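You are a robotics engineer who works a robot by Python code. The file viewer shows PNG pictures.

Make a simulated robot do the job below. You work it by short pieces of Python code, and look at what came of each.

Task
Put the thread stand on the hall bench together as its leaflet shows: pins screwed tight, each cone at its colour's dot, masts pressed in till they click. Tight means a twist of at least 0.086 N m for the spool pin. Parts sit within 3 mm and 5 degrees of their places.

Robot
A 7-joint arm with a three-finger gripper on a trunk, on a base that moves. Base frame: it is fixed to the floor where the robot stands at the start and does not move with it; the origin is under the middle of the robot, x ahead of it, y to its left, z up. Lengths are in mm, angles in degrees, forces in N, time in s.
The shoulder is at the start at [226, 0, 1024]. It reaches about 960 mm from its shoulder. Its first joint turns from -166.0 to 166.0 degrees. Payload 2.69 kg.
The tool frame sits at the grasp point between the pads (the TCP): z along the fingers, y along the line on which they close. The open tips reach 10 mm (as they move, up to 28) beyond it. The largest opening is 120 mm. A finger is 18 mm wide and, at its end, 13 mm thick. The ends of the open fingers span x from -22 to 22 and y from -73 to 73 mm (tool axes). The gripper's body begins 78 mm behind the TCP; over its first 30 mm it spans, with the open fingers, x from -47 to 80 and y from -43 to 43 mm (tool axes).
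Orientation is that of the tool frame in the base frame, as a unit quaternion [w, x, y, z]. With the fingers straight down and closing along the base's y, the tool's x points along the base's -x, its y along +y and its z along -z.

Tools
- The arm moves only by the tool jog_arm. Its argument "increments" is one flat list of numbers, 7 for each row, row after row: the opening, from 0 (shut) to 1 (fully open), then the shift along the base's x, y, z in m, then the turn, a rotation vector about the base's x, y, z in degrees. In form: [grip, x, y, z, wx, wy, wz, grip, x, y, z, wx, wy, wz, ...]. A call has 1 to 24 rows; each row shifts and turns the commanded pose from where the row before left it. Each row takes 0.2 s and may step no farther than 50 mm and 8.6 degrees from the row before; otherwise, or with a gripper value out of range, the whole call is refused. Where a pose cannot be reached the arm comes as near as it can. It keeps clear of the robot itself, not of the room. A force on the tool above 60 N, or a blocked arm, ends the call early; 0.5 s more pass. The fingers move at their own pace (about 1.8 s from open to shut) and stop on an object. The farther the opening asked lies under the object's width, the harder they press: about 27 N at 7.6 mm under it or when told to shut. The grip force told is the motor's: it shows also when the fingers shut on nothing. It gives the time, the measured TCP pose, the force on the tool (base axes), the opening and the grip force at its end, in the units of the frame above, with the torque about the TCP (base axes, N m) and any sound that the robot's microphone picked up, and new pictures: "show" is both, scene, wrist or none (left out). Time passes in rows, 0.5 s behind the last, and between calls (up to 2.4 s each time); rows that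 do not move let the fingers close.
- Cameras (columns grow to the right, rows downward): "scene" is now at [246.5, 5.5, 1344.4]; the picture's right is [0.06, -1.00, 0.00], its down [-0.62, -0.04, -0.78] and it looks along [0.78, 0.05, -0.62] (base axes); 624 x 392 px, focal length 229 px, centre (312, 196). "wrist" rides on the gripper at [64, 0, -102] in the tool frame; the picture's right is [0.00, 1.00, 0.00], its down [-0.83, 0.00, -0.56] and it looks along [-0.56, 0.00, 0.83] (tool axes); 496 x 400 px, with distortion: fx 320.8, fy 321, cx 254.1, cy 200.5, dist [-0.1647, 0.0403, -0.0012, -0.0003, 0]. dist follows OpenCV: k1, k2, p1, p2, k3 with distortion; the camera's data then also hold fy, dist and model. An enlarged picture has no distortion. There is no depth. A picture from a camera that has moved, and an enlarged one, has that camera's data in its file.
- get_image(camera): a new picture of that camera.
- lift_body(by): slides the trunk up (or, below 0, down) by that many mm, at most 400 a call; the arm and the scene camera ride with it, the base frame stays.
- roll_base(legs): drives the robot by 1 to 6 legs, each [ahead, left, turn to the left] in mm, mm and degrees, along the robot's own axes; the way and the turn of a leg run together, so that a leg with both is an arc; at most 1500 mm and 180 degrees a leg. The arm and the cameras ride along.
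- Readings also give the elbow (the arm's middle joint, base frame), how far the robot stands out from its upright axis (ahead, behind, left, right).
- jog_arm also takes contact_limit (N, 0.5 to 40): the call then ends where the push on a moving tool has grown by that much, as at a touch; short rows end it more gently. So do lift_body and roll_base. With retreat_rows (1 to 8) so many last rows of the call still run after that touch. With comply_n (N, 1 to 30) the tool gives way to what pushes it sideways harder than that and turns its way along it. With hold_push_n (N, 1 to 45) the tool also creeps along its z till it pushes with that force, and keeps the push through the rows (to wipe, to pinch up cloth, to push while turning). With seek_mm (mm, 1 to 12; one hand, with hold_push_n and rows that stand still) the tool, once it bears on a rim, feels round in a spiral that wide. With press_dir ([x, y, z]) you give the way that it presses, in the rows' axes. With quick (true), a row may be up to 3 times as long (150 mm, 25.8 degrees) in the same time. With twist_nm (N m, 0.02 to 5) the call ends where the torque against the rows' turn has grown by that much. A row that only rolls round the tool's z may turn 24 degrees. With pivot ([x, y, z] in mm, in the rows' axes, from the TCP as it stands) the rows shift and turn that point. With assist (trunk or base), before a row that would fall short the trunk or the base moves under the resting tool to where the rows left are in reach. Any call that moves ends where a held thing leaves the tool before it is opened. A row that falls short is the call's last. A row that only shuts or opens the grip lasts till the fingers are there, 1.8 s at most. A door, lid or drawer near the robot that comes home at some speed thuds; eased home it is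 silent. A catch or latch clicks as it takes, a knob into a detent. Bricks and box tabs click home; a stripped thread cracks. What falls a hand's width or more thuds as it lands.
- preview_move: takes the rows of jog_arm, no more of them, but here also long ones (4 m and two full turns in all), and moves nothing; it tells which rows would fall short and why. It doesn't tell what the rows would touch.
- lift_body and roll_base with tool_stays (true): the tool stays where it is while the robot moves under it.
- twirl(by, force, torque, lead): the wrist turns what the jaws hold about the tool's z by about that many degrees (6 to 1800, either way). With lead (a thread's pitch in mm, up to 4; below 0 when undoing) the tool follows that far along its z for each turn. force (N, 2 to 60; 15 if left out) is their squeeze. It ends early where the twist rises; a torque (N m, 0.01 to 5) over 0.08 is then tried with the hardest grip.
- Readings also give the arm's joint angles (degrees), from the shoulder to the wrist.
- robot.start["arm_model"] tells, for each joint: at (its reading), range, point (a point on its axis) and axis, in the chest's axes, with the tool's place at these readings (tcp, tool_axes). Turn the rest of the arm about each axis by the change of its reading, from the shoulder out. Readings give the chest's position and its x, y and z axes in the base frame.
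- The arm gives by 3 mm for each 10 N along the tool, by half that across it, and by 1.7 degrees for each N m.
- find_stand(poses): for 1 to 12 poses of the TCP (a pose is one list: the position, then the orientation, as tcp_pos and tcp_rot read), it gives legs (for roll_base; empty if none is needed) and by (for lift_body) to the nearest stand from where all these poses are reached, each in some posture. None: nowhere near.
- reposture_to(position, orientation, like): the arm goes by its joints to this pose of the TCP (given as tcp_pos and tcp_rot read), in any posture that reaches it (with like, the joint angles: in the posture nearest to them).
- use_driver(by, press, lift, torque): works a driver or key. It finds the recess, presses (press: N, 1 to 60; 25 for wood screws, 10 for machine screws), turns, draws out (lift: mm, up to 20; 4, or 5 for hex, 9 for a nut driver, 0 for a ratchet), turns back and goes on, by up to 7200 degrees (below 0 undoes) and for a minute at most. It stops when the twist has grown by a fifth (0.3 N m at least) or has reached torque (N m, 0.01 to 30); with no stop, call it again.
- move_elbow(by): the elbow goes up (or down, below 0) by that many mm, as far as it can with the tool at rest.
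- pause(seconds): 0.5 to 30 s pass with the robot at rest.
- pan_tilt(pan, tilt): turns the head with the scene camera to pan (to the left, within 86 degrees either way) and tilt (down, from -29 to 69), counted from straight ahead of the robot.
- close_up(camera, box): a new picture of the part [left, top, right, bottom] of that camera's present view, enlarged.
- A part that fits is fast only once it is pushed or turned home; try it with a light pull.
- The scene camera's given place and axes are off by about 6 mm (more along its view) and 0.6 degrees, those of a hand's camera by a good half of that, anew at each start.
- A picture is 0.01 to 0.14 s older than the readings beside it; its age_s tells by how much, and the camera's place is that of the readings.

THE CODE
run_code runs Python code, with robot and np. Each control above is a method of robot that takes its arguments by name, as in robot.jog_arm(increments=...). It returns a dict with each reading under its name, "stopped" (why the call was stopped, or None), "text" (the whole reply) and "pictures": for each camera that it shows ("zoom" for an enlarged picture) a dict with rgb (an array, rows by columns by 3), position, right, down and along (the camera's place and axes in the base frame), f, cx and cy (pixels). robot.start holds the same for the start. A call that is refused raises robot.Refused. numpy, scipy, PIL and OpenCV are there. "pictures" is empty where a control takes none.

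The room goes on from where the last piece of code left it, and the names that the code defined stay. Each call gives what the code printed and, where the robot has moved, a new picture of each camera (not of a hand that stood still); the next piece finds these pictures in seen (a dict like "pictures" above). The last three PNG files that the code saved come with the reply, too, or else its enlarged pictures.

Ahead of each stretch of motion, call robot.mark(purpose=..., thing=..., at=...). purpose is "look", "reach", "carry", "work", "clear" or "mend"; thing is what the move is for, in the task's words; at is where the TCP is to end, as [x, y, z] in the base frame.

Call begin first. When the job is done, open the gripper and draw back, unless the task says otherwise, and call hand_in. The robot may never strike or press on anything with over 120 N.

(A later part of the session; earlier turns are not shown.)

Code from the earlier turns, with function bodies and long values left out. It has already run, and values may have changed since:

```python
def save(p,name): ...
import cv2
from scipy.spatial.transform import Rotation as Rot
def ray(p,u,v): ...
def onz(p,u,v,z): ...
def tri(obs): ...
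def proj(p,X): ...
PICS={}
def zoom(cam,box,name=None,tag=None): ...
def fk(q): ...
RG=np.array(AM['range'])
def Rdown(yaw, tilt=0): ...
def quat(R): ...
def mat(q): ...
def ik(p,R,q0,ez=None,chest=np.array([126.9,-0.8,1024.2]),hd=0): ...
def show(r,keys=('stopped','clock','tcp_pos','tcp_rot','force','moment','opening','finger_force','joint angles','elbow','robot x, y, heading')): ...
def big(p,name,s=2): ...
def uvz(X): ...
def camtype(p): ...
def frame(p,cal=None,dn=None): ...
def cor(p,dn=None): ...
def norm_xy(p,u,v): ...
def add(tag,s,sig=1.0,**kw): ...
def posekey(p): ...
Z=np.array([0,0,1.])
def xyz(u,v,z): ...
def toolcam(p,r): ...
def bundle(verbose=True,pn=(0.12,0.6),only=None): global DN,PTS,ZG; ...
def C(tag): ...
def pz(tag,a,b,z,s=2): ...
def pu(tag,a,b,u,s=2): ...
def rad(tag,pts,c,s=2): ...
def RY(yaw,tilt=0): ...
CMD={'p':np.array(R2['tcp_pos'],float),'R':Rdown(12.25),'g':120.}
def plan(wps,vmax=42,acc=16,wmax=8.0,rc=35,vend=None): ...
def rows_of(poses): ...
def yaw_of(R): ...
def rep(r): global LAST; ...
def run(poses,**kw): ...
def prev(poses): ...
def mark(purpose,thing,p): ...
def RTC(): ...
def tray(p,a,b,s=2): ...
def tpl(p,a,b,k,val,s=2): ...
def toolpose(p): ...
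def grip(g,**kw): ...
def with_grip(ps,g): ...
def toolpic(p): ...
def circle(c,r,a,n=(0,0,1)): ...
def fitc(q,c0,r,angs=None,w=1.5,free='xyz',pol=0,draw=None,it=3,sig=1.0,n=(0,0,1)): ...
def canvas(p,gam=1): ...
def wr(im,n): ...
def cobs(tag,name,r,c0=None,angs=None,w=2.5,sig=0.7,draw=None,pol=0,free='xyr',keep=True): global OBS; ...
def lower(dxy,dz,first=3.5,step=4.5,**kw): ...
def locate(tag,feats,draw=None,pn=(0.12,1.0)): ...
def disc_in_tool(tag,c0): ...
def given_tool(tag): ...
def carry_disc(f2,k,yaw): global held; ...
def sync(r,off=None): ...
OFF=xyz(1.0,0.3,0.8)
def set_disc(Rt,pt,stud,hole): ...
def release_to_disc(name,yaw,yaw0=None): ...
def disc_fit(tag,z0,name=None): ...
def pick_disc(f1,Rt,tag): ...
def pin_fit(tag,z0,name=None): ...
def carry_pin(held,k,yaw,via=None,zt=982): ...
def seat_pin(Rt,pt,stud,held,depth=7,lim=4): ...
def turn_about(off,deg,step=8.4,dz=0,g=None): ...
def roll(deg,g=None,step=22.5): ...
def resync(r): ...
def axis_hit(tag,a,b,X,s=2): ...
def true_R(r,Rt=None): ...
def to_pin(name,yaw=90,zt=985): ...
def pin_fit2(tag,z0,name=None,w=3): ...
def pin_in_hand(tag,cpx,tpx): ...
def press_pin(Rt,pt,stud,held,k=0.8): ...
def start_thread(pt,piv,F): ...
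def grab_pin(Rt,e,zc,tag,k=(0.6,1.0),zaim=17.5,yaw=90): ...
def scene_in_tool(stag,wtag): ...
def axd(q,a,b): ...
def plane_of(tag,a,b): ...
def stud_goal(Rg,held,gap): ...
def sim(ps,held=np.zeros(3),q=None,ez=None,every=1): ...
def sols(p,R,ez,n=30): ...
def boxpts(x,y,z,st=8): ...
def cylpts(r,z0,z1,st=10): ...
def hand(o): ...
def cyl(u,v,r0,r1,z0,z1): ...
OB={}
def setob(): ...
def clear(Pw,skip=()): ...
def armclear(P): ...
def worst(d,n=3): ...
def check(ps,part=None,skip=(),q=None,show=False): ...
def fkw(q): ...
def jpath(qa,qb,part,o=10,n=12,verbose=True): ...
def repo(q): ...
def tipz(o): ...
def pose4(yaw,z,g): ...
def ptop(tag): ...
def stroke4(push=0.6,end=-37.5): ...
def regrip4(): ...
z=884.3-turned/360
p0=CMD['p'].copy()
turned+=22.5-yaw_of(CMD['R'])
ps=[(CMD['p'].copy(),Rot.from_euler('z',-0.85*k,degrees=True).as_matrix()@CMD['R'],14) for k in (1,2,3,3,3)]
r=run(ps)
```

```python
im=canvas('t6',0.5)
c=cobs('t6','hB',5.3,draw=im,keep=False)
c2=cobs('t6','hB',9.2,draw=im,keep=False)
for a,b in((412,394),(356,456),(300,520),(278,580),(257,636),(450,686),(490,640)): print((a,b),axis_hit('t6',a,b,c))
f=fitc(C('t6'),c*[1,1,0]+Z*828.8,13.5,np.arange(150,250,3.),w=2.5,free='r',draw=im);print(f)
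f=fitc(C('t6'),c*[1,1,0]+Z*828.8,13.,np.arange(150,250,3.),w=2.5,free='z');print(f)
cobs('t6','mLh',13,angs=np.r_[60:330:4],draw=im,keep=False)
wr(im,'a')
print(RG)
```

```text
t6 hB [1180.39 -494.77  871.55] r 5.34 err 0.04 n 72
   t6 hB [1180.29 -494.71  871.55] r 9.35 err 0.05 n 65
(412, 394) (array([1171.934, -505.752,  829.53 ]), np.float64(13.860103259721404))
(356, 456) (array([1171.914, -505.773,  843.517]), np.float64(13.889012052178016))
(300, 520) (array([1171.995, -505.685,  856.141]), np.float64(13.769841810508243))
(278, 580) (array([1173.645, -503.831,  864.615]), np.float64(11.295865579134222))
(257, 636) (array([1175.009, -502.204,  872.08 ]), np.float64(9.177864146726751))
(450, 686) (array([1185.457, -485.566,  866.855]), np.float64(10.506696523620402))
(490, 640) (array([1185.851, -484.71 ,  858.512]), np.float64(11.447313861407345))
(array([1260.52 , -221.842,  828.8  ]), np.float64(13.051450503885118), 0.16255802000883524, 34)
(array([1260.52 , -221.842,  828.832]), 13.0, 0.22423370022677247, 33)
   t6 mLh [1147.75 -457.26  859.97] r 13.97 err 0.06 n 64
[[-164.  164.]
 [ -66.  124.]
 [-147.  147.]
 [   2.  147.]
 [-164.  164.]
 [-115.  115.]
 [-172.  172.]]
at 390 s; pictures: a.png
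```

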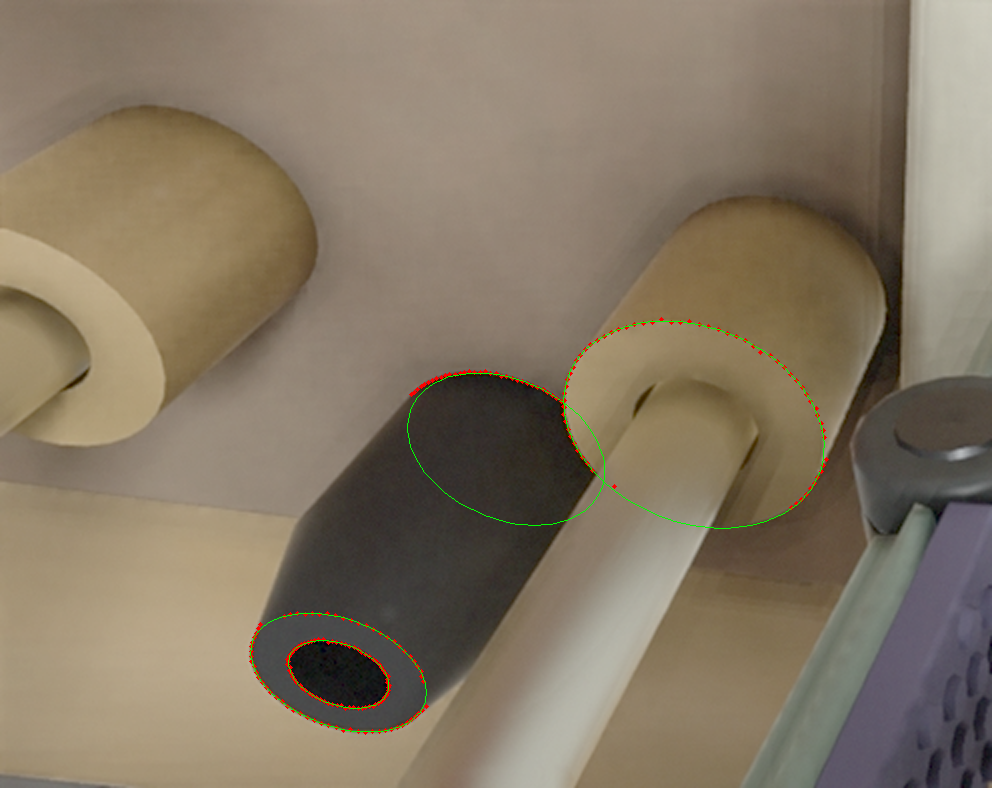

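```python
OB['mL']=cyl(1148.8,-457.8,6,6,827,1039.5);OB['mR']=cyl(1148.8,-527.8,6,6,827,1039.5)
OB['mLh']=cyl(1148.2,-457.6,14,14,827,860.5);OB['mRh']=cyl(1148.6,-527.4,14,14,827,860.5)
OB['hB']=cyl(1180.9,-495.2,14,12,827,871.5)
ch=np.array(LAST['chest position']);hd=LAST['robot x, y, heading'][2];qn=np.array(LAST['joint angles'])
def gpose(n,yaw,tilt,zg=18,h=850):
    R=RY(yaw,tilt);return xyz(OB[n][0],OB[n][1],h)-R@np.array([0,0.3,zg]),R
def gclear(n,yaw,tilt,o=36,zg=18,h=850,ups=(0,15,30,60,100,150,200)):
    p,R=gpose(n,yaw,tilt,zg,h);H=hand(o)@R.T;d={}
    for up in ups:
        for k,v in clear(p+Z*up+H,(n,'mat','bench')).items(): d[k]=min(d.get(k,1e9),v)
    return d
for tilt in (0,-5,-10,-15,-20):
    for yaw in (-30,-20,-10,0,10,20):
        d=gclear('hB',yaw,tilt);p,R=gpose('hB',yaw,tilt)
        q,e,P=ik(p,R,qn,chest=ch,hd=hd);q2,e2,P2=ik(p+Z*100,R,q,chest=ch,hd=hd)
        print(tilt,yaw,worst(d,3),'| ik %.1f %.1f'%(e,e2),q.round(0),worst(armclear(P),1))
for n in ('hA','hC','hD'):
    print(n,[(y,round(min(gclear(n,y,0,40).values()))) for y in range(-90,181,15)])
```

```text
0 -30 mR:-3 mRh:-2 mL:-0 | ik 0.0 0.0 [ -6.  97.  89.  53.  85.  95. 163.] mL:2
0 -20 mR:-4 mRh:-0 mL:5 | ik 0.0 0.0 [ -6.  97.  89.  53.  85.  95. 153.] mL:2
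0 -10 mR:-3 mLh:3 mRh:4 | ik 0.0 0.0 [ -6.  97.  89.  52.  85.  95. 143.] mL:2
0 0 mLh:-2 mR:0 mL:1 | ik 0.0 0.0 [ -6.  97.  89.  52.  85.  95. 133.] mL:2
0 10 mL:-5 mLh:-2 mR:4 | ik 0.0 0.0 [ -6.  98.  89.  52.  84.  95. 123.] mL:2
0 20 mL:-3 mLh:1 mR:4 | ik 0.0 0.0 [ -6.  98.  89.  52.  84.  95. 113.] mL:2
-5 -30 mR:-4 mL:-4 mRh:-2 | ik 0.0 4.5 [ -0.  97.  90.  41.  85. 100. 168.] mL:-1
-5 -20 mR:-4 mRh:-1 mL:3 | ik 0.0 0.0 [ -0.  97.  89.  41.  84. 100. 158.] mL:-1
-5 -10 mLh:2 mRh:3 mR:3 | ik 0.0 0.0 [ -1.  97.  89.  41.  83. 100. 148.] mL:-1
-5 0 mLh:-3 mL:4 mRh:8 | ik 0.0 0.0 [ -1.  97.  89.  42.  83. 100. 138.] mL:-1
-5 10 mLh:-3 mL:-3 mR:5 | ik 0.0 0.0 [ -2.  97.  89.  43.  82.  99. 128.] mL:-1
-5 20 mL:-3 mR:-2 mLh:1 | ik 0.0 0.0 [ -3.  97.  88.  44.  82.  98. 118.] mL:-0
-10 -30 mL:-4 mR:-3 mRh:-2 | ik 6.5 19.6 [  5.  95.  85.  32.  90. 106. 172.] mL:-6
-10 -20 mRh:-2 mL:3 mR:5 | ik 0.0 11.9 [  9.  97.  91.  22.  85. 106. 168.] mL:-5
-10 -10 mLh:1 mRh:2 mL:9 | ik 0.0 11.2 [  8.  96.  90.  23.  84. 105. 157.] mL:-6
-10 0 mLh:-3 mL:4 mRh:8 | ik 0.0 9.7 [  6.  96.  89.  26.  83. 105. 146.] mL:-6
-10 10 mLh:-3 mL:-0 mR:5 | ik 0.0 7.3 [  4.  96.  88.  29.  82. 103. 135.] mL:-5
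-10 20 mR:-2 mL:-1 mLh:1 | ik 0.0 4.0 [  1.  96.  88.  33.  80. 102. 124.] mL:-3
-15 -30 mL:-4 mRh:-2 mR:2 | ik 21.9 34.9 [  7.  95.  86.  29.  90. 109. 172.] mL:-8
-15 -20 mRh:-2 mL:4 mLh:6 | ik 14.3 28.2 [ 14.  96.  87.  13.  90. 110. 172.] mL:-8
-15 -10 mLh:1 mRh:2 mL:8 | ik 13.4 27.3 [ 14.  95.  83.  11.  92. 110. 164.] mL:-10
-15 0 mLh:-3 mL:4 mRh:7 | ik 11.2 25.1 [ 13.  96.  86.  11.  86. 109. 154.] mL:-10
-15 10 mLh:-3 mL:2 mR:5 | ik 7.5 21.4 [ 12.  96.  88.  11.  82. 108. 144.] mL:-10
-15 20 mR:-2 mL:-1 mLh:1 | ik 2.6 16.5 [ 11.  96.  86.  11.  82. 107. 135.] back:-10
-20 -30 mL:-2 mRh:-2 back:0 | ik 37.4 50.6 [  8.  95.  86.  27.  90. 112. 172.] mL:-10
-20 -20 back:-6 mRh:-2 mL:3 | ik 31.0 44.5 [ 14.  95.  86.  13.  90. 112. 172.] mL:-12
-20 -10 back:-8 mLh:0 mRh:1 | ik 29.8 43.2 [ 13.  95.  88.  11.  86. 112. 163.] mL:-14
-20 0 back:-10 mLh:-4 mL:4 | ik 26.8 40.2 [ 12.  96.  91.  11.  80. 111. 154.] mL:-15
-20 10 back:-8 mLh:-3 mL:5 | ik 22.1 35.3 [ 11.  96.  93.  11.  75. 109. 144.] mL:-15
-20 20 back:-6 mR:-1 mL:0 | ik 15.6 28.8 [ 10.  95.  89.  11.  76. 108. 135.] back:-15
hA [(-90, 18), (-75, 12), (-60, 6), (-45, 1), (-30, -3), (-15, -1), (0, -3), (15, 2), (30, 2), (45, 2), (60, 6), (75, 12), (90, 14), (105, 8), (120, -2), (135, -7), (150, -3), (165, -1), (180, -3)]
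hC [(-90, 14), (-75, 15), (-60, 20), (-45, 19), (-30, 14), (-15, 16), (0, 23), (15, 26), (30, 26), (45, 13), (60, 3), (75, -2), (90, -1), (105, -2), (120, 3), (135, 14), (150, 20), (165, 22), (180, 28)]
hD [(-90, 0), (-75, 1), (-60, -12), (-45, 3), (-30, 2), (-15, 1), (0, 2), (15, 1), (30, 2), (45, 6), (60, 3), (75, -12), (90, 0), (105, 2), (120, 1), (135, -12), (150, -12), (165, -6), (180, 2)]
at 390 s; pictures: none, as the robot has not moved
```

```python
p=zoom('scene',[320,85,460,225],tag='s7');im=canvas('s7',0.7);q=C('s7')
pp,RR,P=fkw(np.array(LAST['joint angles']))
print([uvz(x).round(0) for x in P],uvz(pp))
d=P[3]-P[5];d/=np.linalg.norm(d)
def ln(a,b,col): cv2.line(im,tuple((proj(q,a)*2).astype(int)),tuple((proj(q,b)*2).astype(int)),col,1)
ln(P[5],P[3],(255,0,0));ln(P[5],pp,(255,0,0))
for s in (0,50,100,150,200):
    c_=P[5]+d*s
    for r_,col in((45,(0,255,0)),):
        cv2.polylines(im,[(proj(q,circle(c_,r_,np.arange(0,360,6.),d))*2).astype(np.int32)],True,col,1)
Rt,pt=toolpose('t5')
import itertools
def boxdraw(xs,ys,zs,col):
    cs=list(itertools.product(xs,ys,zs))
    for a,b in itertools.combinations(cs,2):
        if sum(x!=y for x,y in zip(a,b))==1: ln(pt+Rt@np.array(a),pt+Rt@np.array(b),col)
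boxdraw((-26,26),(-43,43),(-134,-80),(255,255,0));boxdraw((52,86),(-15,15),(-130,-92),(255,255,0))
for z_,r_ in((-150,33),(-185,42)):
    cv2.polylines(im,[(proj(q,circle(pt+Rt[:,2]*z_,r_,np.arange(0,360,6.),Z))*2).astype(np.int32)],True,(0,255,255),1)
wr(im,'a')
```

```text
[array([ 553., -257., 1120.]), array([ 553., -257., 1020.]), array([ 647., -207., 1037.]), array([ 884., -124., 1078.]), array([ 978., -198., 1093.]), array([1116., -399., 1115.]), array([1116., -399., 1045.])] [1116.207 -398.642  879.628]
at 390 s; pictures: a.png
```

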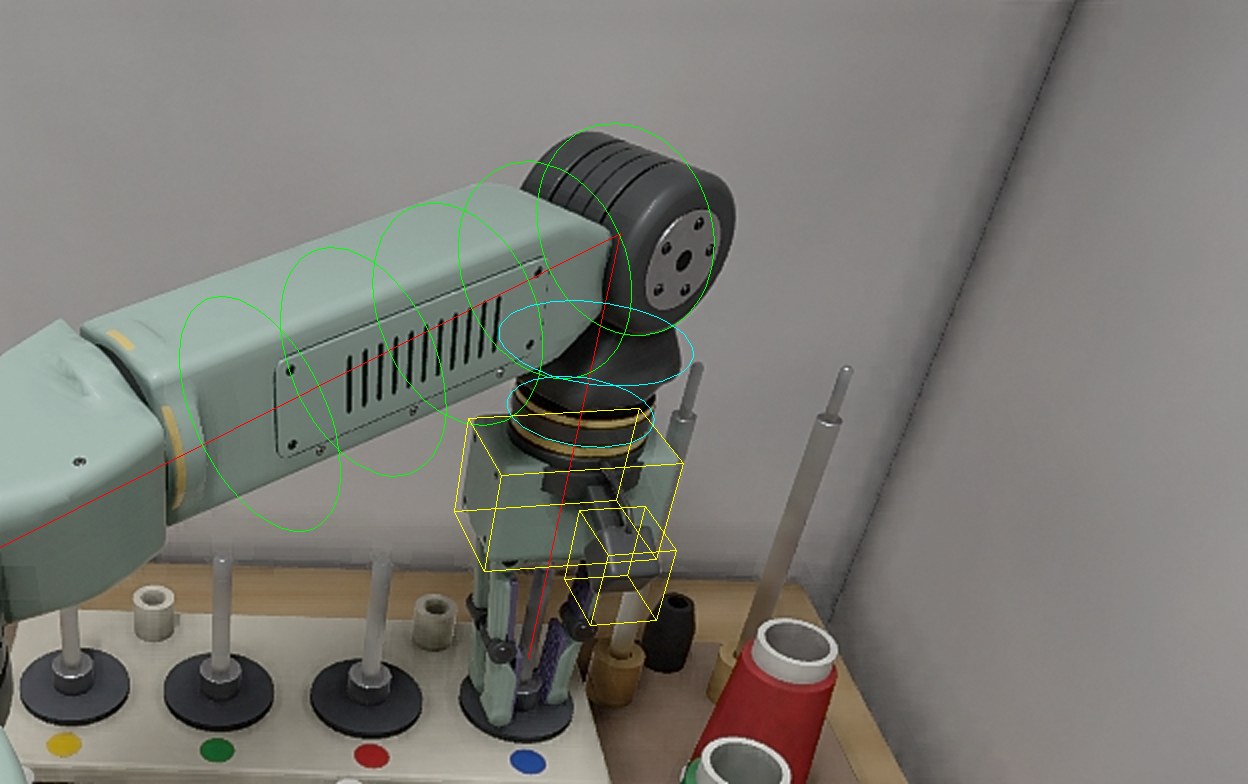

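```python
def armclear(P):
    o={}
    for a,b,r_ in((P[1],P[3],68),(P[3],P[4],58),(P[4],P[5],44)):
        for k,v in clear(np.linspace(a,b,20)).items(): o[k]=min(o.get(k,1e9),v-r_)
    return o
def gpose(n,yaw,tilt,zg=18,h=852,xo=0):
    R=RY(yaw,tilt);return xyz(OB[n][0],OB[n][1],h)-R@np.array([xo,0.3,zg]),R
def gclear(n,yaw,tilt,o=36,zg=18,h=852,xo=0,ups=(0,15,30,60,100,150)):
    p,R=gpose(n,yaw,tilt,zg,h,xo);H=hand(o)@R.T;d={}
    for up in ups:
        for k,v in clear(p+Z*up+H,(n,'mat','bench')).items(): d[k]=min(d.get(k,1e9),v)
    return d
for xo in (0,4,6):
  for tilt in (0,-3,-5):
    for yaw in (-12,-8,-4,0):
        d=gclear('hB',yaw,tilt,34,xo=xo);p,R=gpose('hB',yaw,tilt,xo=xo)
        q,e,P=ik(p,R,qn,chest=ch,hd=hd);q2,e2,P2=ik(p+Z*115,R,q,chest=ch,hd=hd)
        print(xo,tilt,yaw,{k:round(v,1) for k,v in d.items() if k[0]=='m'},'| ik %.1f %.1f'%(e,e2),q.round(0),q2[3].round(0),worst(armclear(P),1))
for y in range(-45,91,15): print('hD',y,worst(gclear('hD',y,0,35,h=852),3),'|',worst(gclear('hD',y,0,35,h=857),3))
for y in (-105,-90,-75,75,90): print('hA',y,worst(gclear('hA',y,0,38),3))
```

```text
0 0 -12 {'mL': np.float64(6.5), 'mR': np.float64(-1.9), 'mLh': np.float64(3.8), 'mRh': np.float64(3.3)} | ik 0.0 0.0 [ -6.  98.  89.  52.  85.  96. 145.] 40.0 mL:16
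0 0 -8 {'mL': np.float64(5.1), 'mR': np.float64(-3.6), 'mLh': np.float64(1.7), 'mRh': np.float64(5.2)} | ik 0.0 0.0 [ -6.  98.  89.  52.  85.  95. 141.] 40.0 mL:16
0 0 -4 {'mL': np.float64(2.7), 'mR': np.float64(-2.3), 'mLh': np.float64(-0.0), 'mRh': np.float64(7.2)} | ik 0.0 0.0 [ -6.  98.  89.  52.  85.  95. 137.] 40.0 mL:16
0 0 0 {'mL': np.float64(0.9), 'mR': np.float64(0.5), 'mLh': np.float64(-1.3), 'mRh': np.float64(9.3)} | ik 0.0 0.0 [ -6.  98.  89.  52.  85.  95. 133.] 40.0 mL:16
0 -3 -12 {'mL': np.float64(10.0), 'mR': np.float64(-0.6), 'mLh': np.float64(3.3), 'mRh': np.float64(2.8)} | ik 0.0 0.0 [ -3.  97.  89.  46.  84.  98. 148.] 30.0 mL:15
0 -3 -8 {'mL': np.float64(7.9), 'mR': np.float64(0.7), 'mLh': np.float64(1.2), 'mRh': np.float64(4.7)} | ik 0.0 0.0 [ -3.  97.  89.  46.  84.  98. 144.] 30.0 mL:15
0 -3 -4 {'mL': np.float64(5.7), 'mR': np.float64(2.9), 'mLh': np.float64(-0.5), 'mRh': np.float64(6.7)} | ik 0.0 0.0 [ -3.  97.  89.  46.  84.  98. 140.] 30.0 mL:15
0 -3 0 {'mL': np.float64(3.3), 'mR': np.float64(5.5), 'mLh': np.float64(-1.7), 'mRh': np.float64(8.8)} | ik 0.0 0.0 [ -3.  97.  89.  46.  83.  98. 136.] 31.0 mL:15
0 -5 -12 {'mL': np.float64(9.2), 'mR': np.float64(2.2), 'mLh': np.float64(3.0), 'mRh': np.float64(2.5)} | ik 0.0 0.0 [ -1.  97.  89.  41.  84. 100. 150.] 19.0 mL:13
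0 -5 -8 {'mL': np.float64(8.3), 'mR': np.float64(4.1), 'mLh': np.float64(0.9), 'mRh': np.float64(4.3)} | ik 0.0 0.0 [ -1.  97.  89.  41.  83. 100. 146.] 20.0 mL:13
0 -5 -4 {'mL': np.float64(6.6), 'mR': np.float64(6.4), 'mLh': np.float64(-0.8), 'mRh': np.float64(6.3)} | ik 0.0 0.0 [ -1.  97.  89.  42.  83. 100. 142.] 20.0 mL:13
0 -5 0 {'mL': np.float64(4.2), 'mR': np.float64(8.9), 'mLh': np.float64(-2.0), 'mRh': np.float64(8.4)} | ik 0.0 0.0 [ -1.  97.  89.  42.  83. 100. 138.] 21.0 mL:13
4 0 -12 {'mL': np.float64(9.3), 'mR': np.float64(-1.3), 'mLh': np.float64(7.8), 'mRh': np.float64(7.1)} | ik 0.0 0.0 [ -5.  97.  89.  51.  85.  96. 146.] 37.0 mL:16
4 0 -8 {'mL': np.float64(7.9), 'mR': np.float64(-0.4), 'mLh': np.float64(5.7), 'mRh': np.float64(9.1)} | ik 0.0 0.0 [ -5.  98.  89.  51.  85.  96. 142.] 37.0 mL:16
4 0 -4 {'mL': np.float64(6.7), 'mR': np.float64(1.7), 'mLh': np.float64(3.8), 'mRh': np.float64(11.2)} | ik 0.0 0.0 [ -5.  98.  89.  51.  85.  96. 138.] 37.0 mL:16
4 0 0 {'mL': np.float64(4.6), 'mR': np.float64(4.3), 'mLh': np.float64(2.2), 'mRh': np.float64(13.3)} | ik 0.0 0.0 [ -5.  98.  89.  51.  85.  95. 134.] 37.0 mL:16
4 -3 -12 {'mL': np.float64(9.2), 'mR': np.float64(2.7), 'mLh': np.float64(7.3), 'mRh': np.float64(6.6)} | ik 0.0 0.0 [ -2.  97.  89.  44.  84.  98. 149.] 26.0 mL:14
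4 -3 -8 {'mL': np.float64(11.9), 'mR': np.float64(4.6), 'mLh': np.float64(5.2), 'mRh': np.float64(8.5)} | ik 0.0 0.0 [ -2.  97.  89.  44.  84.  98. 145.] 26.0 mL:14
4 -3 -4 {'mL': np.float64(9.6), 'mR': np.float64(6.9), 'mLh': np.float64(3.3), 'mRh': np.float64(10.6)} | ik 0.0 0.0 [ -2.  97.  89.  44.  84.  98. 141.] 27.0 mL:14
4 -3 0 {'mL': np.float64(7.2), 'mR': np.float64(9.4), 'mLh': np.float64(1.8), 'mRh': np.float64(12.8)} | ik 0.0 0.0 [ -3.  97.  89.  44.  84.  98. 137.] 27.0 mL:14
4 -5 -12 {'mL': np.float64(9.2), 'mR': np.float64(5.9), 'mLh': np.float64(7.0), 'mRh': np.float64(6.2)} | ik 0.0 1.6 [  1.  97.  89.  39.  84. 100. 152.] 11.0 mL:13
4 -5 -8 {'mL': np.float64(11.9), 'mR': np.float64(8.0), 'mLh': np.float64(4.9), 'mRh': np.float64(8.2)} | ik 0.0 1.4 [  0.  97.  89.  39.  84. 100. 148.] 11.0 mL:13
4 -5 -4 {'mL': np.float64(10.4), 'mR': np.float64(10.4), 'mLh': np.float64(3.0), 'mRh': np.float64(10.3)} | ik 0.0 1.1 [ -0.  97.  89.  39.  83. 100. 144.] 11.0 mL:13
4 -5 0 {'mL': np.float64(8.1), 'mR': np.float64(11.5), 'mLh': np.float64(1.5), 'mRh': np.float64(12.4)} | ik 0.0 0.6 [ -0.  97.  89.  40.  83. 100. 140.] 11.0 mL:13
6 0 -12 {'mL': np.float64(10.7), 'mR': np.float64(0.0), 'mLh': np.float64(9.8), 'mRh': np.float64(9.0)} | ik 0.0 0.0 [ -5.  97.  89.  50.  85.  96. 146.] 36.0 mL:16
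6 0 -8 {'mL': np.float64(9.4), 'mR': np.float64(1.5), 'mLh': np.float64(7.7), 'mRh': np.float64(11.0)} | ik 0.0 0.0 [ -5.  98.  89.  50.  85.  96. 142.] 36.0 mL:16
6 0 -4 {'mL': np.float64(8.4), 'mR': np.float64(3.7), 'mLh': np.float64(5.8), 'mRh': np.float64(13.1)} | ik 0.0 0.0 [ -5.  98.  89.  50.  85.  96. 138.] 36.0 mL:16
6 0 0 {'mL': np.float64(6.5), 'mR': np.float64(6.2), 'mLh': np.float64(4.1), 'mRh': np.float64(15.3)} | ik 0.0 0.0 [ -5.  98.  89.  50.  85.  96. 134.] 36.0 mL:16
6 -3 -12 {'mL': np.float64(9.2), 'mR': np.float64(4.5), 'mLh': np.float64(9.3), 'mRh': np.float64(8.4)} | ik 0.0 0.0 [ -1.  97.  89.  43.  84.  98. 150.] 24.0 mL:14
6 -3 -8 {'mL': np.float64(11.9), 'mR': np.float64(6.6), 'mLh': np.float64(7.2), 'mRh': np.float64(10.5)} | ik 0.0 0.0 [ -2.  97.  89.  43.  84.  98. 146.] 24.0 mL:14
6 -3 -4 {'mL': np.float64(11.6), 'mR': np.float64(8.9), 'mLh': np.float64(5.3), 'mRh': np.float64(12.6)} | ik 0.0 0.0 [ -2.  97.  89.  43.  84.  98. 142.] 24.0 mL:14
6 -3 0 {'mL': np.float64(9.1), 'mR': np.float64(11.4), 'mLh': np.float64(3.6), 'mRh': np.float64(14.8)} | ik 0.0 0.0 [ -2.  97.  89.  43.  84.  98. 138.] 25.0 mL:14
6 -5 -12 {'mL': np.float64(9.4), 'mR': np.float64(7.8), 'mLh': np.float64(9.0), 'mRh': np.float64(8.1)} | ik 0.0 3.1 [  1.  97.  89.  37.  84. 100. 152.] 11.0 mL:12
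6 -5 -8 {'mL': np.float64(11.9), 'mR': np.float64(10.0), 'mLh': np.float64(6.9), 'mRh': np.float64(10.1)} | ik 0.0 2.9 [  1.  97.  89.  38.  84. 100. 148.] 11.0 mL:12
6 -5 -4 {'mL': np.float64(12.3), 'mR': np.float64(12.4), 'mLh': np.float64(4.9), 'mRh': np.float64(12.3)} | ik 0.0 2.5 [  1.  97.  89.  38.  83. 100. 144.] 11.0 mL:12
6 -5 0 {'mL': np.float64(10.1), 'mR': np.float64(11.3), 'mLh': np.float64(3.3), 'mRh': np.float64(14.4)} | ik 0.0 2.0 [  0.  97.  89.  38.  83. 100. 140.] 11.0 mL:12
hD -45 bar:5 plate:10 bossL:29 | bar:5 plate:10 bossL:31
hD -30 plate:4 bar:10 bossL:29 | plate:4 bar:10 bossL:31
hD -15 plate:3 bar:17 bossL:28 | plate:3 bar:17 bossL:30
hD 0 plate:4 bar:25 bossL:33 | plate:5 bar:25 bossL:35
hD 15 plate:3 bar:22 st1:40 | plate:3 bar:22 st1:41
hD 30 plate:4 bar:14 st1:43 | plate:4 bar:14 st1:44
hD 45 plate:7 bar:8 st1:41 | plate:7 bar:8 st1:42
hD 60 bar:3 plate:12 st1:36 | bar:3 plate:13 st1:38
hD 75 bar:-10 plate:19 st1:39 | bar:-5 plate:19 st1:40
hD 90 bar:3 plate:16 bossL:31 | bar:3 plate:16 bossL:33
hA -105 cG:20 bar:25 plate:25
hA -90 bar:20 cG:20 plate:30
hA -75 bar:12 cG:17 plate:25
hA 75 bar:12 cG:20 plate:28
hA 90 cG:15 bar:20 plate:29
at 390 s; pictures: none, as the robot has not moved
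```

```python
EOn=xyz(-0.5,0.8,-0.3)
OB['hA']=cyl(997.4,-395.1,14,12,827,871.5)
pA,RA=gpose('hA',88,0,zg=18,h=850);pA=pA-EOn
mark('clear','spool pin',CMD['p']+Z*40)
ps=grip(38)+plan([(xyz(1112,-398.2,915),None,None),(xyz(1065,-398,940),RY(20),None),(pA*[1,1,0]+Z*940,RY(80),None),(pA*[1,1,0]+Z*905,RA,None),(pA,RA,None)],vmax=36,wmax=14,rc=[15,25,22,10])
for p_,R_,g_ in ps: print(uvz(p_).round(1),round(yaw_of(R_)))
check(ps,skip=('hA','plate'))
def rot_ok(ps):
    R=CMD['R'];p=CMD['p'];o=[]
    for p2,R2,g in ps: o.append((round(float(np.linalg.norm(p2-p))),round(float(np.degrees(Rot.from_matrix(R2@R.T).magnitude())),1)));p,R=p2,R2
    return o
print(rot_ok(ps))
```

```text
[1116.4 -398.2  881.3] 9
[1115.2 -398.2  890.2] 9
[1109.5 -398.2  912.5] 9
[1081.9 -398.1  930.9] 16
[1058.2 -397.8  939.7] 26
[1042.6 -397.3  940. ] 40
[1027.3 -396.8  940. ] 54
[1012.  -396.3  940. ] 68
[ 999.4 -395.9  933.7] 81
[ 998.2 -395.9  901.6] 88
[ 998.2 -395.9  877.3] 88
[ 998.2 -395.9  868.3] 88
  hand st4:1 mat:12 cG:14 mL:15 | part  | arm mL:55 mR:105 | elbow min 1079 err 0.0 q [-39. 107.  89. 109.  74.  85.  22.]
[(0, 0.0), (9, 0.0), (23, 0.0), (33, 7.1), (25, 10.3), (16, 13.7), (15, 13.7), (15, 13.7), (14, 13.2), (32, 7.2), (24, 0.0), (9, 0.0)]
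at 390 s; pictures: none, as the robot has not moved
```

```python
ps=grip(38)+plan([(xyz(1114,-398.6,912),None,None),(xyz(1085,-403,935),RY(9),None),(pA*[1,1,0]+Z*940,RY(78),None),(pA*[1,1,0]+Z*905,RA,None),(pA,RA,None)],vmax=36,wmax=8.3,rc=[15,15,22,10])
check(ps,skip=('hA','plate'));print(rot_ok(ps))
mark('clear','spool pin',xyz(1085,-403,935))
mark('reach','black holder',pA)
r=run(ps)
p=zoom('wrist',[110,20,430,278],tag='h1');wr(canvas('h1',0.6),'a')
```

```text
hand st4:1 mat:12 cG:14 mL:15 | part  | arm mL:55 mR:105 | elbow min 1079 err 0.0 q [-39. 107.  89. 109.  74.  85.  22.]
[(0, 0.0), (9, 0.0), (23, 0.0), (31, 0.0), (13, 7.8), (10, 8.0), (10, 8.0), (10, 8.0), (10, 8.0), (10, 8.0), (10, 8.0), (10, 8.0), (12, 8.0), (28, 7.0), (24, 0.0), (9, 0.0)]
t 394.5 stop: stopped in row 16: the force on the tool passed its limit at 64 N (the readings are from after the stop); the commanded pose is now the measured one | uvz [ 999.4 -398.1  899.6] cmd [ 998.2 -395.9  868.3] yaw 88.4 dR [ 0.1 -0.6  0.4] | F [ 0.7 -0.1  5.9] M [ 0.002  0.01  -0.04 ] open 13.5 ff 0.1 
   q [-39.2, 108.6, 86.4, 108.0, 71.7, 87.3, 22.1] elbow [ 843.  -71. 1138.]
   >> joints allow a turn about the tool's z of: [150.0, -200.0] | stops so far: 1, the hardest at 64 N | stopped in row 16: the force on the tool passed its limit at 64 N (the readings are from after the stop); the commanded pose is now the measured one
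at 395 s; hardest force stop 64 N; pictures: scene, wrist, a.png
```

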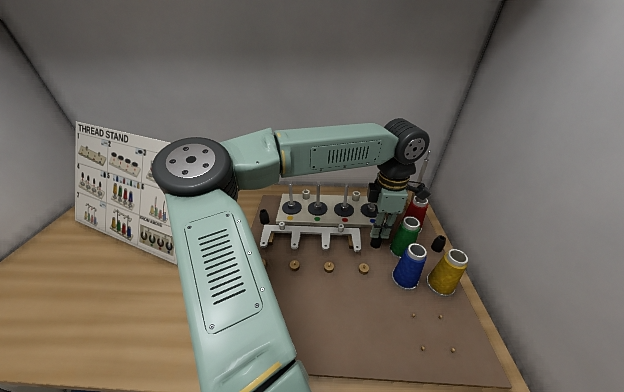

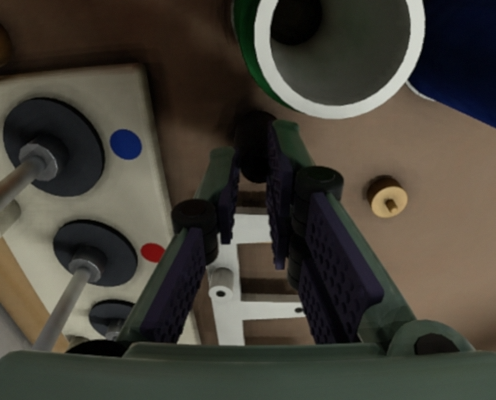

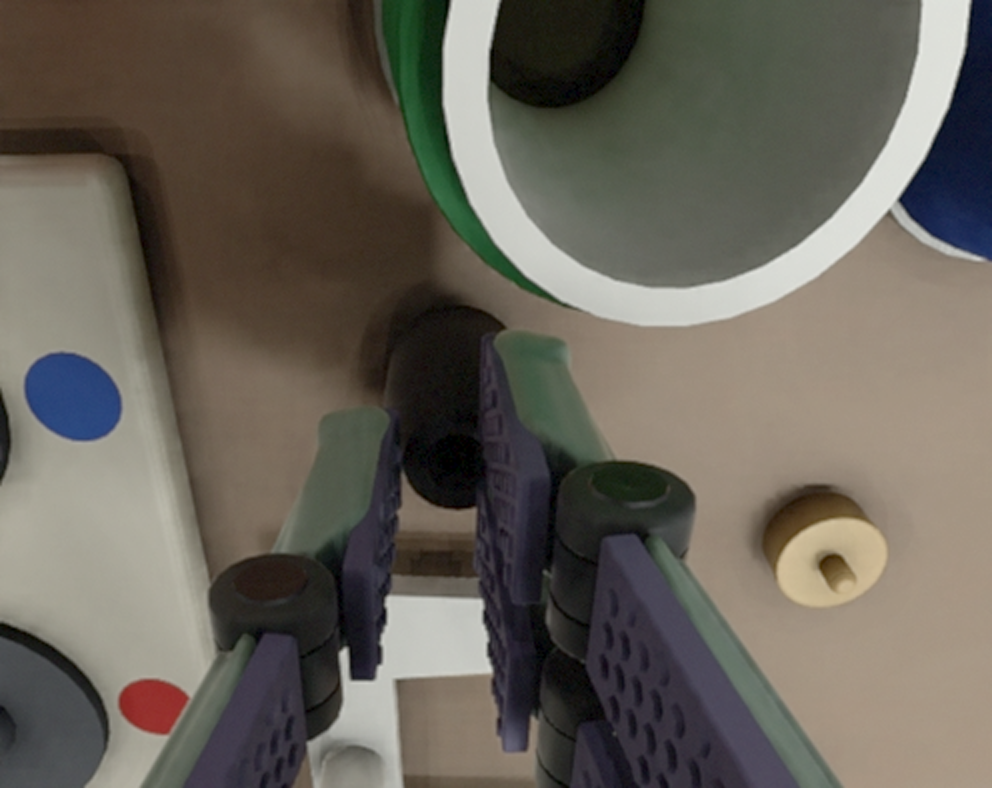

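```python
CMD['R']=RY(88.2)
print(uvz(CMD['p']),CMD['g'])
p=zoom('wrist',[60,60,460,382],tag='h2');im=canvas('h2',0.6)
Rt,pt=locate('h2',[('dotB',9.2,None),('dotR',9.2,np.r_[80:250:4]),('bossR',2.8,None)])
for n,r_,c0 in (('d4',11,None),('eye3',2.8,None)):
    cobs('h2',n,r_,draw=im,keep=False,c0=c0);print(uvz(PTS[n]))
cobs('h2','cG',17,angs=np.r_[30:140:3],draw=im,keep=False);print(uvz(PTS['cG']))
cobs('h1','hA',9.35,angs=np.r_[30:140:3],keep=False,free='xy');print(uvz(PTS['hA']))
wr(im,'a')
p=zoom('scene',[250,160,490,311],tag='s8');im=canvas('s8',0.7);q=C('s8')
for n,r_ in (('dotY',9.2),('dotG',9.2),('dotR',9.2),('sockL',11.5),('sockR',11.5),('hD',9.3),('d1',11),('d4',11)):
    cv2.polylines(im,[(proj(q,circle(PTS[n],r_,np.arange(0,360,6.),Z))*2).astype(np.int32)],True,(255,0,255),1)
wr(im,'b')
```

```text
[1000.362 -397.757  900.4  ] 14.0
  locate dn [-0.1   0.15  0.05  0.85  0.61  0.92] res [-0.02 -0.12  0.28  0.15 -0.25 -0.02] r [(9.03, 0.06), (8.97, 0.14), (2.56, 0.15)]
  tool [ 999.64 -395.95  898.74] -cmd [-0.72  1.8  -1.66] yaw 88.63 [ 0.27 -0.42  0.43]
   h2 d4 [ 916.49 -355.35  845.89] r 11.65 err 0.14 n 70
[ 914.441 -352.483  845.886]
   h2 eye3 [ 968.23 -258.36  851.15] r 2.68 err 0.13 n 55
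[ 968.223 -258.782  851.154]
   h2 cG [ 983.24 -456.1   937.61] r 13.58 err 0.08 n 27
[ 979.639 -459.485  937.613]
   h1 hA [ 997.   -395.05  871.54] r 9.35 err 0.06 n 36
[ 997.404 -395.229  871.545]
at 395 s; pictures: a.png, b.png
```

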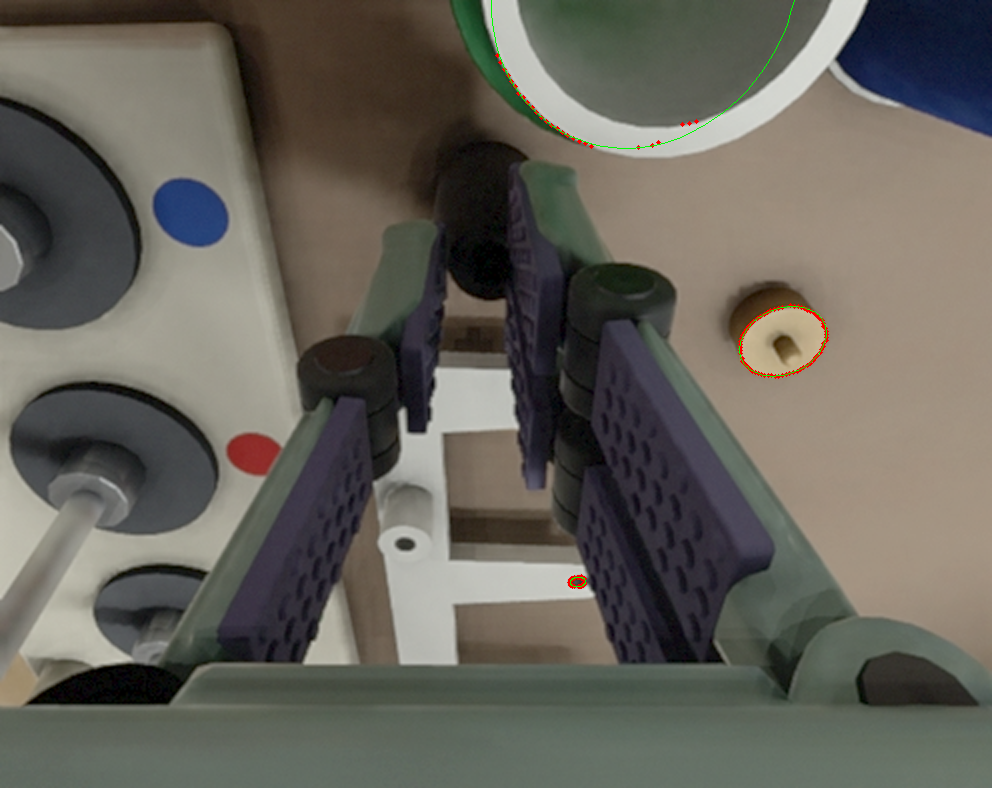

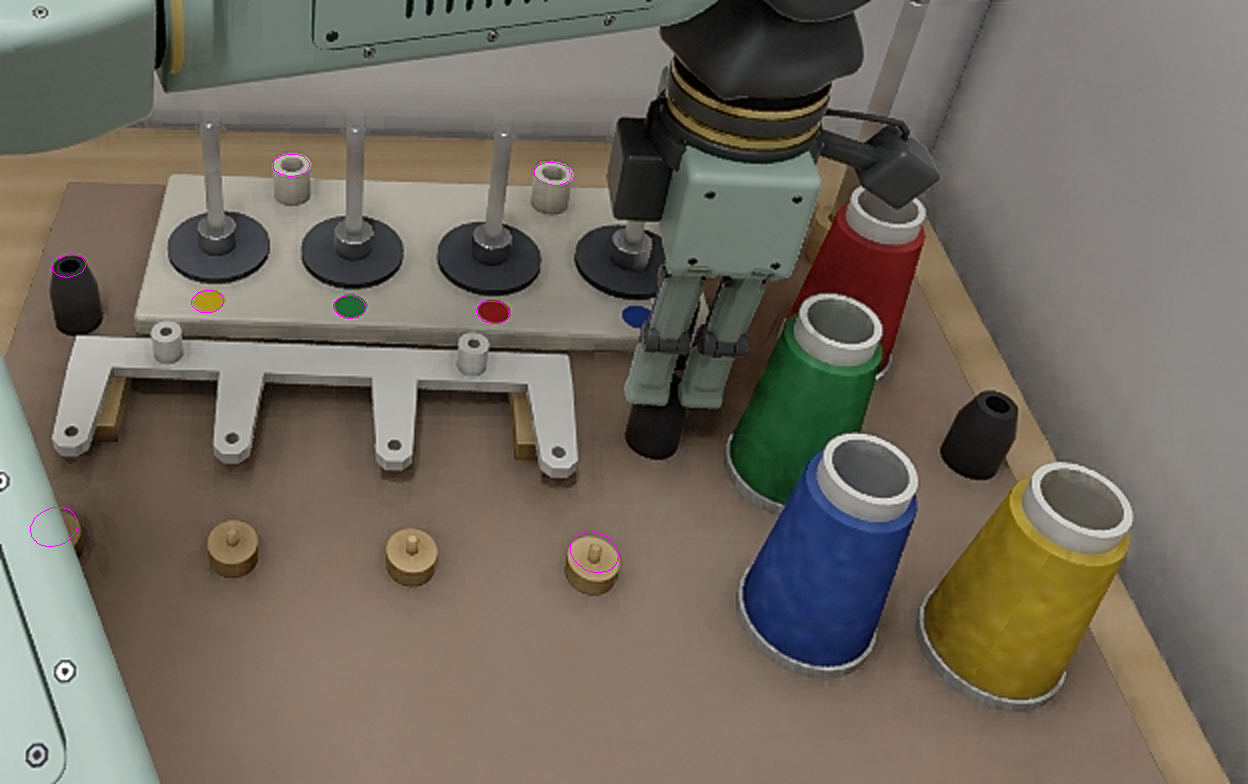

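```python
def sync(r):
    CMD['p']=np.array(r['tcp_pos'],float)+OFF*0.5;CMD['R']=mat(r['tcp_rot'])
def planfrom(ps0,wps,**kw):
    """plan on from the end of rows ps0 (pose and opening)"""
    c0=dict(CMD);CMD.update(p=ps0[-1][0],R=ps0[-1][1],g=ps0[-1][2])
    try: return ps0+plan(wps,**kw)
    finally: CMD.update(c0)
def show(ps): print(' '.join('%s y%.0f g%.0f;'%(uvz(p_).round(0).astype(int).tolist(),yaw_of(R_),g_) for p_,R_,g_ in ps))
OB['hA']=cyl(997.1,-395.1,14,12,827,871.5)
pA,RA=gpose('hA',88,0,zg=18,h=850);e=xyz(-0.7,1.6,-2.2)
ps=[(CMD['p']+Z*5+xyz(-2,0.8,0),CMD['R'],14)];ps=with_grip(ps,38)
CMD['R']=mat(LAST['tcp_rot']);ps=[(p_,RY(88),g_) for p_,R_,g_ in ps]
ps=planfrom(ps,[(pA-e,RY(88),38)],vmax=16,acc=10);show(ps)
check(ps,skip=('hA',))
mark('mend','black holder',pA)
r=run(ps)
p=zoom('wrist',[60,40,440,346],tag='h3');wr(canvas('h3',0.5),'a')
```

```text
[998, -397, 905] y88 g14; [998, -397, 905] y88 g38; [998, -397, 901] y88 g38; [998, -397, 888] y88 g38; [998, -397, 875] y88 g38; [998, -397, 870] y88 g38;
  hand mat:13 cG:13 bar:21 bench:23 | part  | arm mL:126 cG:130 | elbow min 1124 err 0.0 q [-39. 107.  89. 109.  74.  86.  22.]
t 397.2 stop: None | uvz [ 997.7 -394.9  868.5] cmd [ 998.1 -396.7  870.2] yaw 87.7 dR [-0.2 -0.  -0.3] | F [-0.7  1.  -0.1] M [0.026 0.025 0.04 ] open 38.1 ff 0.1 
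   q [-39.3, 106.5, 89.2, 109.4, 74.2, 85.3, 22.1] elbow [ 845.  -68. 1124.]
   >> joints allow a turn about the tool's z of: [150.0, -200.0] | stops so far: 1, the hardest at 64 N
at 397 s; pictures: scene, wrist, a.png
```

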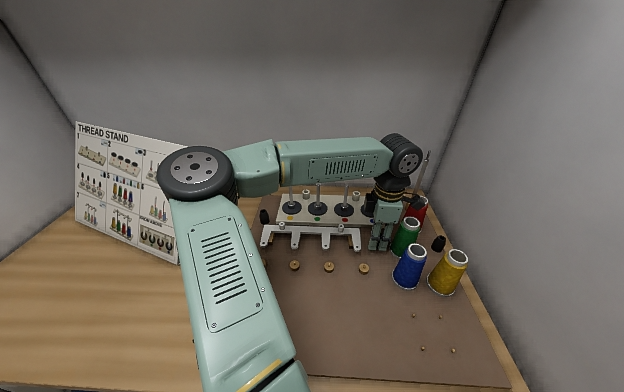

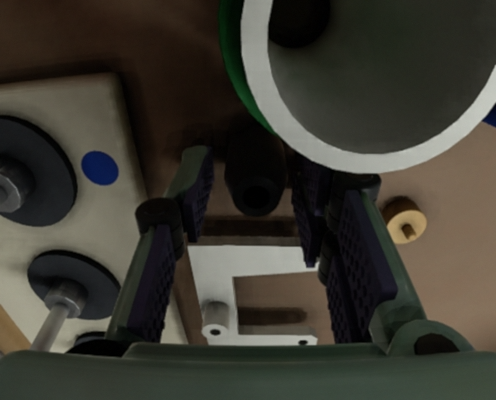

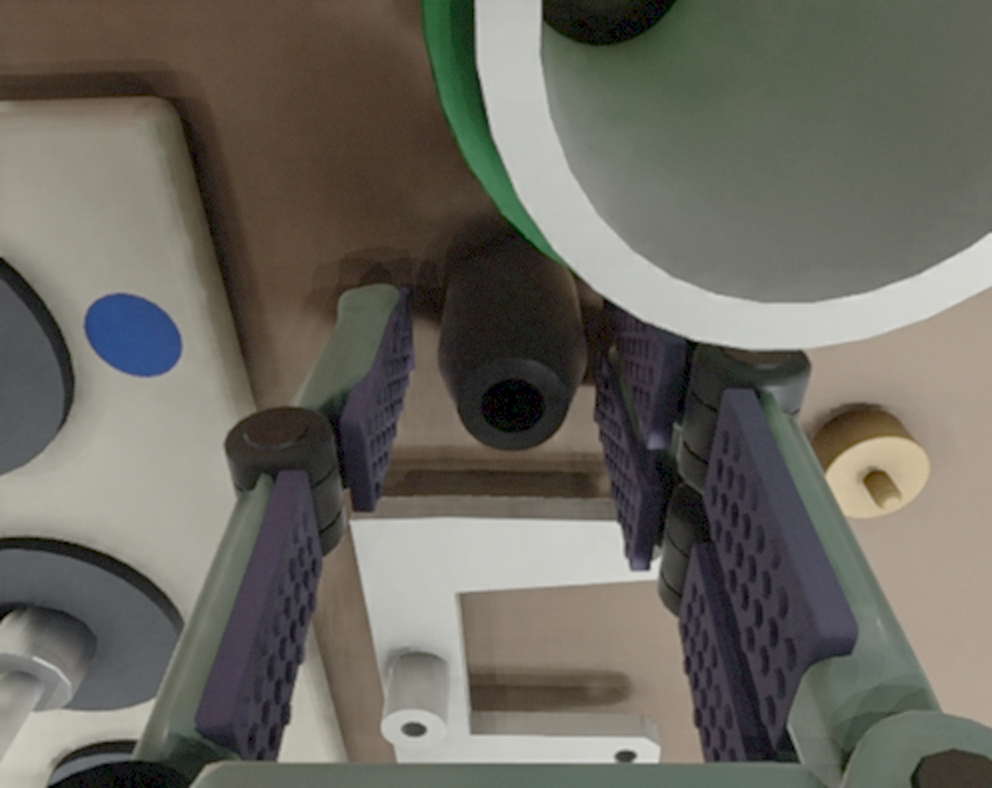

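```python
Rt,pt=locate('h3',[('dotB',9.2,None),('bossR',2.8,None),('eye3',2.8,None)])
def hold_fit(tag,z0,name='a',c0=(0,0.3),w=2.0):
    im=canvas(tag,0.5);q=toolpic(tag)
    f1=fitc(q,[c0[0],c0[1],z0],5.3,w=w,free='xy',it=5,draw=im)
    f2=fitc(q,f1[0],9.35,np.r_[100:260:3],w=1.0,free='xyz',it=4,draw=im)
    f3=fitc(q,f1[0],5.3,w=0.7,free='xyr',it=4)
    print('  hole',f1,'\n  rim',f2,'\n  hole r',f3)
    for dz,r_ in((15.4,13.8),(42,13.8)):
        cv2.polylines(im,[(proj(q,circle(f1[0]+[0,0,dz],r_,np.arange(0,360,4.),(0,0,1)))*2).astype(np.int32)],True,(255,255,0),1)
    if name: wr(im,name)
    return f1[0]
zoom('wrist',[196,100,316,230],tag='h4')
c=hold_fit('h4',pt[2]-871.5);print('world',uvz(pt+Rt@c))
```

```text
locate dn [ 0.   -0.04  0.08 -0.54 -0.21  0.4 ] res [ 0.09 -0.03 -0.14  0.11  0.05 -0.09] r [(9.16, 0.06), (2.74, 0.12), (2.76, 0.14)]
  tool [ 998.32 -393.36  868.15] -cmd [ 0.22  3.35 -2.05] yaw 87.95 [ 0.03  0.03 -0.05]
  hole (array([ 1.368,  0.998, -3.355]), 5.3, 0.08411809298353079, 72) 
  rim (array([ 0.731,  0.995, -2.454]), 9.35, 0.01827612001633039, 54) 
  hole r (array([ 1.368,  0.998, -3.355]), np.float64(5.378689869223034), 0.01650833073296054, 72)
world [ 997.279 -394.696  871.5  ]
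at 397 s; pictures: a.png
```

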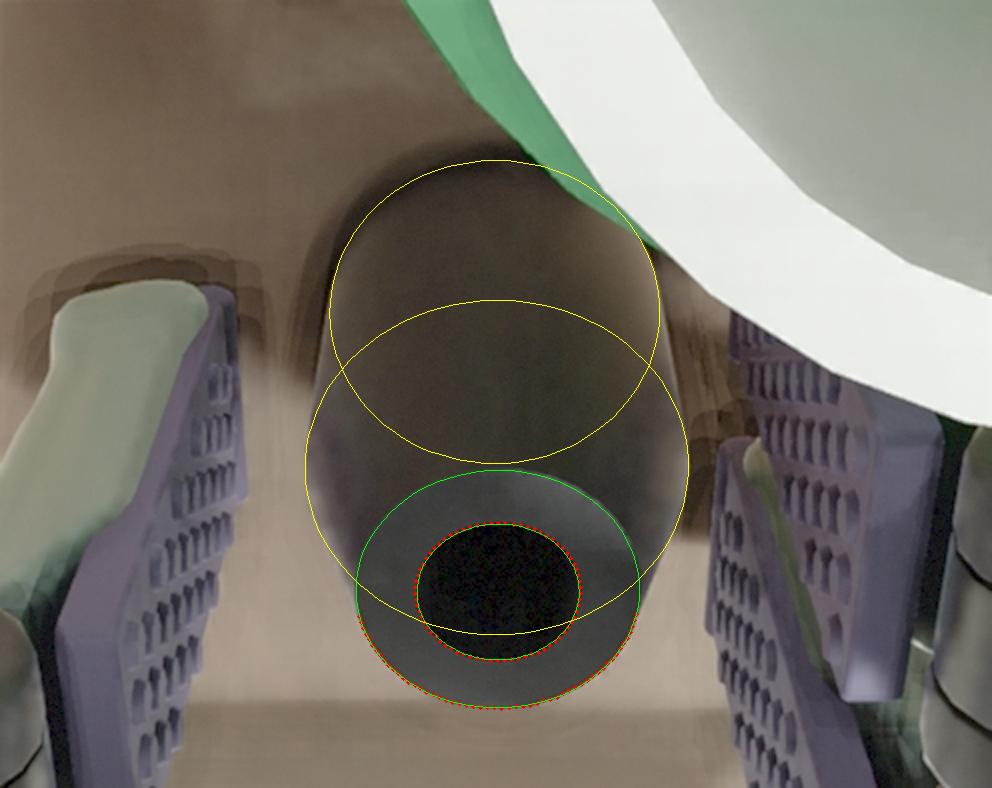

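```python
EOn=xyz(-0.4,0.6,-0.3)
CMD['p']=pt-EOn
g0=CMD['p']+Rt@np.array([c[0],c[1]-0.3,0])
mark('reach','black holder',g0)
r=run([(g0,CMD['R'],32),(g0,CMD['R'],20)])
assert 25<r['opening']<29
HP=cylpts(13.8,-3.4,38.7)
def over(st,yaw,z,tilt=0,held=np.array([0,0.3,38.7])):
    R=RY(yaw,tilt);return PTS[st]*[1,1,0]+Z*z-R@held-EOn,R
p2,R2=over('st2',50,944.5)
ps=plan([(g0+Z*45,None,None),(xyz(1040,-335,985),RY(72),None),(p2+Z*8,R2,None),(p2,R2,None)],vmax=40,rc=[22,40,8]);show(ps)
check(ps,HP,skip=('hA','mat','bench'))
mark('carry','black holder',p2-Z*81)
r=run(ps);del OB['hA']
big(seen['wrist'],'x') if False else None
zoom('wrist',[40,20,456,355],tag='h5');wr(canvas('h5',0.7),'b')
zoom('wrist',[196,100,316,230],tag='h6');c=hold_fit('h6',-3.4)
```

```text
t 398.1 stop: None | uvz [ 996.9 -396.4  869.2] cmd [ 998.  -395.3  868.4] yaw 87.7 dR [-0.2 -0.  -0.3] | F [-0.9 -0.6 -0.3] M [-0.008  0.012 -0.01 ] open 27.4 ff 20.4 
   q [-39.2, 106.5, 89.2, 109.5, 74.1, 85.2, 21.9] elbow [ 845.  -68. 1124.]
   >> joints allow a turn about the tool's z of: [150.0, -200.0] | stops so far: 1, the hardest at 64 N
[998, -395, 877] y88 g20; [998, -395, 899] y88 g20; [1007, -383, 928] y85 g20; [1022, -361, 954] y79 g20; [1039, -337, 976] y73 g20; [1059, -310, 986] y67 g20; [1082, -280, 989] y60 g20; [1103, -252, 990] y54 g20; [1116, -235, 991] y50 g20; [1117, -234, 984] y50 g20;
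  hand cG:15 st2:17 bar:19 st3:24 | part st2:9 cG:24 bar:28 | arm back:124 mL:127 | elbow min 1125 err 0.0 q [-45. 107.  80.  79.  75. 103.  91.]
t 400.5 stop: None | uvz [1117.8 -235.7  986. ] cmd [1117.  -233.8  983.5] yaw 49.8 dR [ 0.2 -0.  -0.2] | F [ 0.2 -0.3  0.4] M [ 0.    0.   -0.02] open 26.9 ff 20.4 
   q [-44.4, 106.9, 79.6, 79.5, 75.2, 102.7, 91.4] elbow [ 823.  -44. 1132.]
   >> joints allow a turn about the tool's z of: [80.0, -270.0] | stops so far: 1, the hardest at 64 N
  hole (array([ 0.065,  0.407, -3.4  ]), 5.3, 0.12048571031002675, 72) 
  rim (array([-0.229,  0.315, -2.855]), 9.35, 0.01457647032701459, 54) 
  hole r (array([ 0.045,  0.338, -3.4  ]), np.float64(5.414878331143754), 0.0207569635683722, 72)
at 400 s; pictures: scene, wrist, b.png, a.png
```

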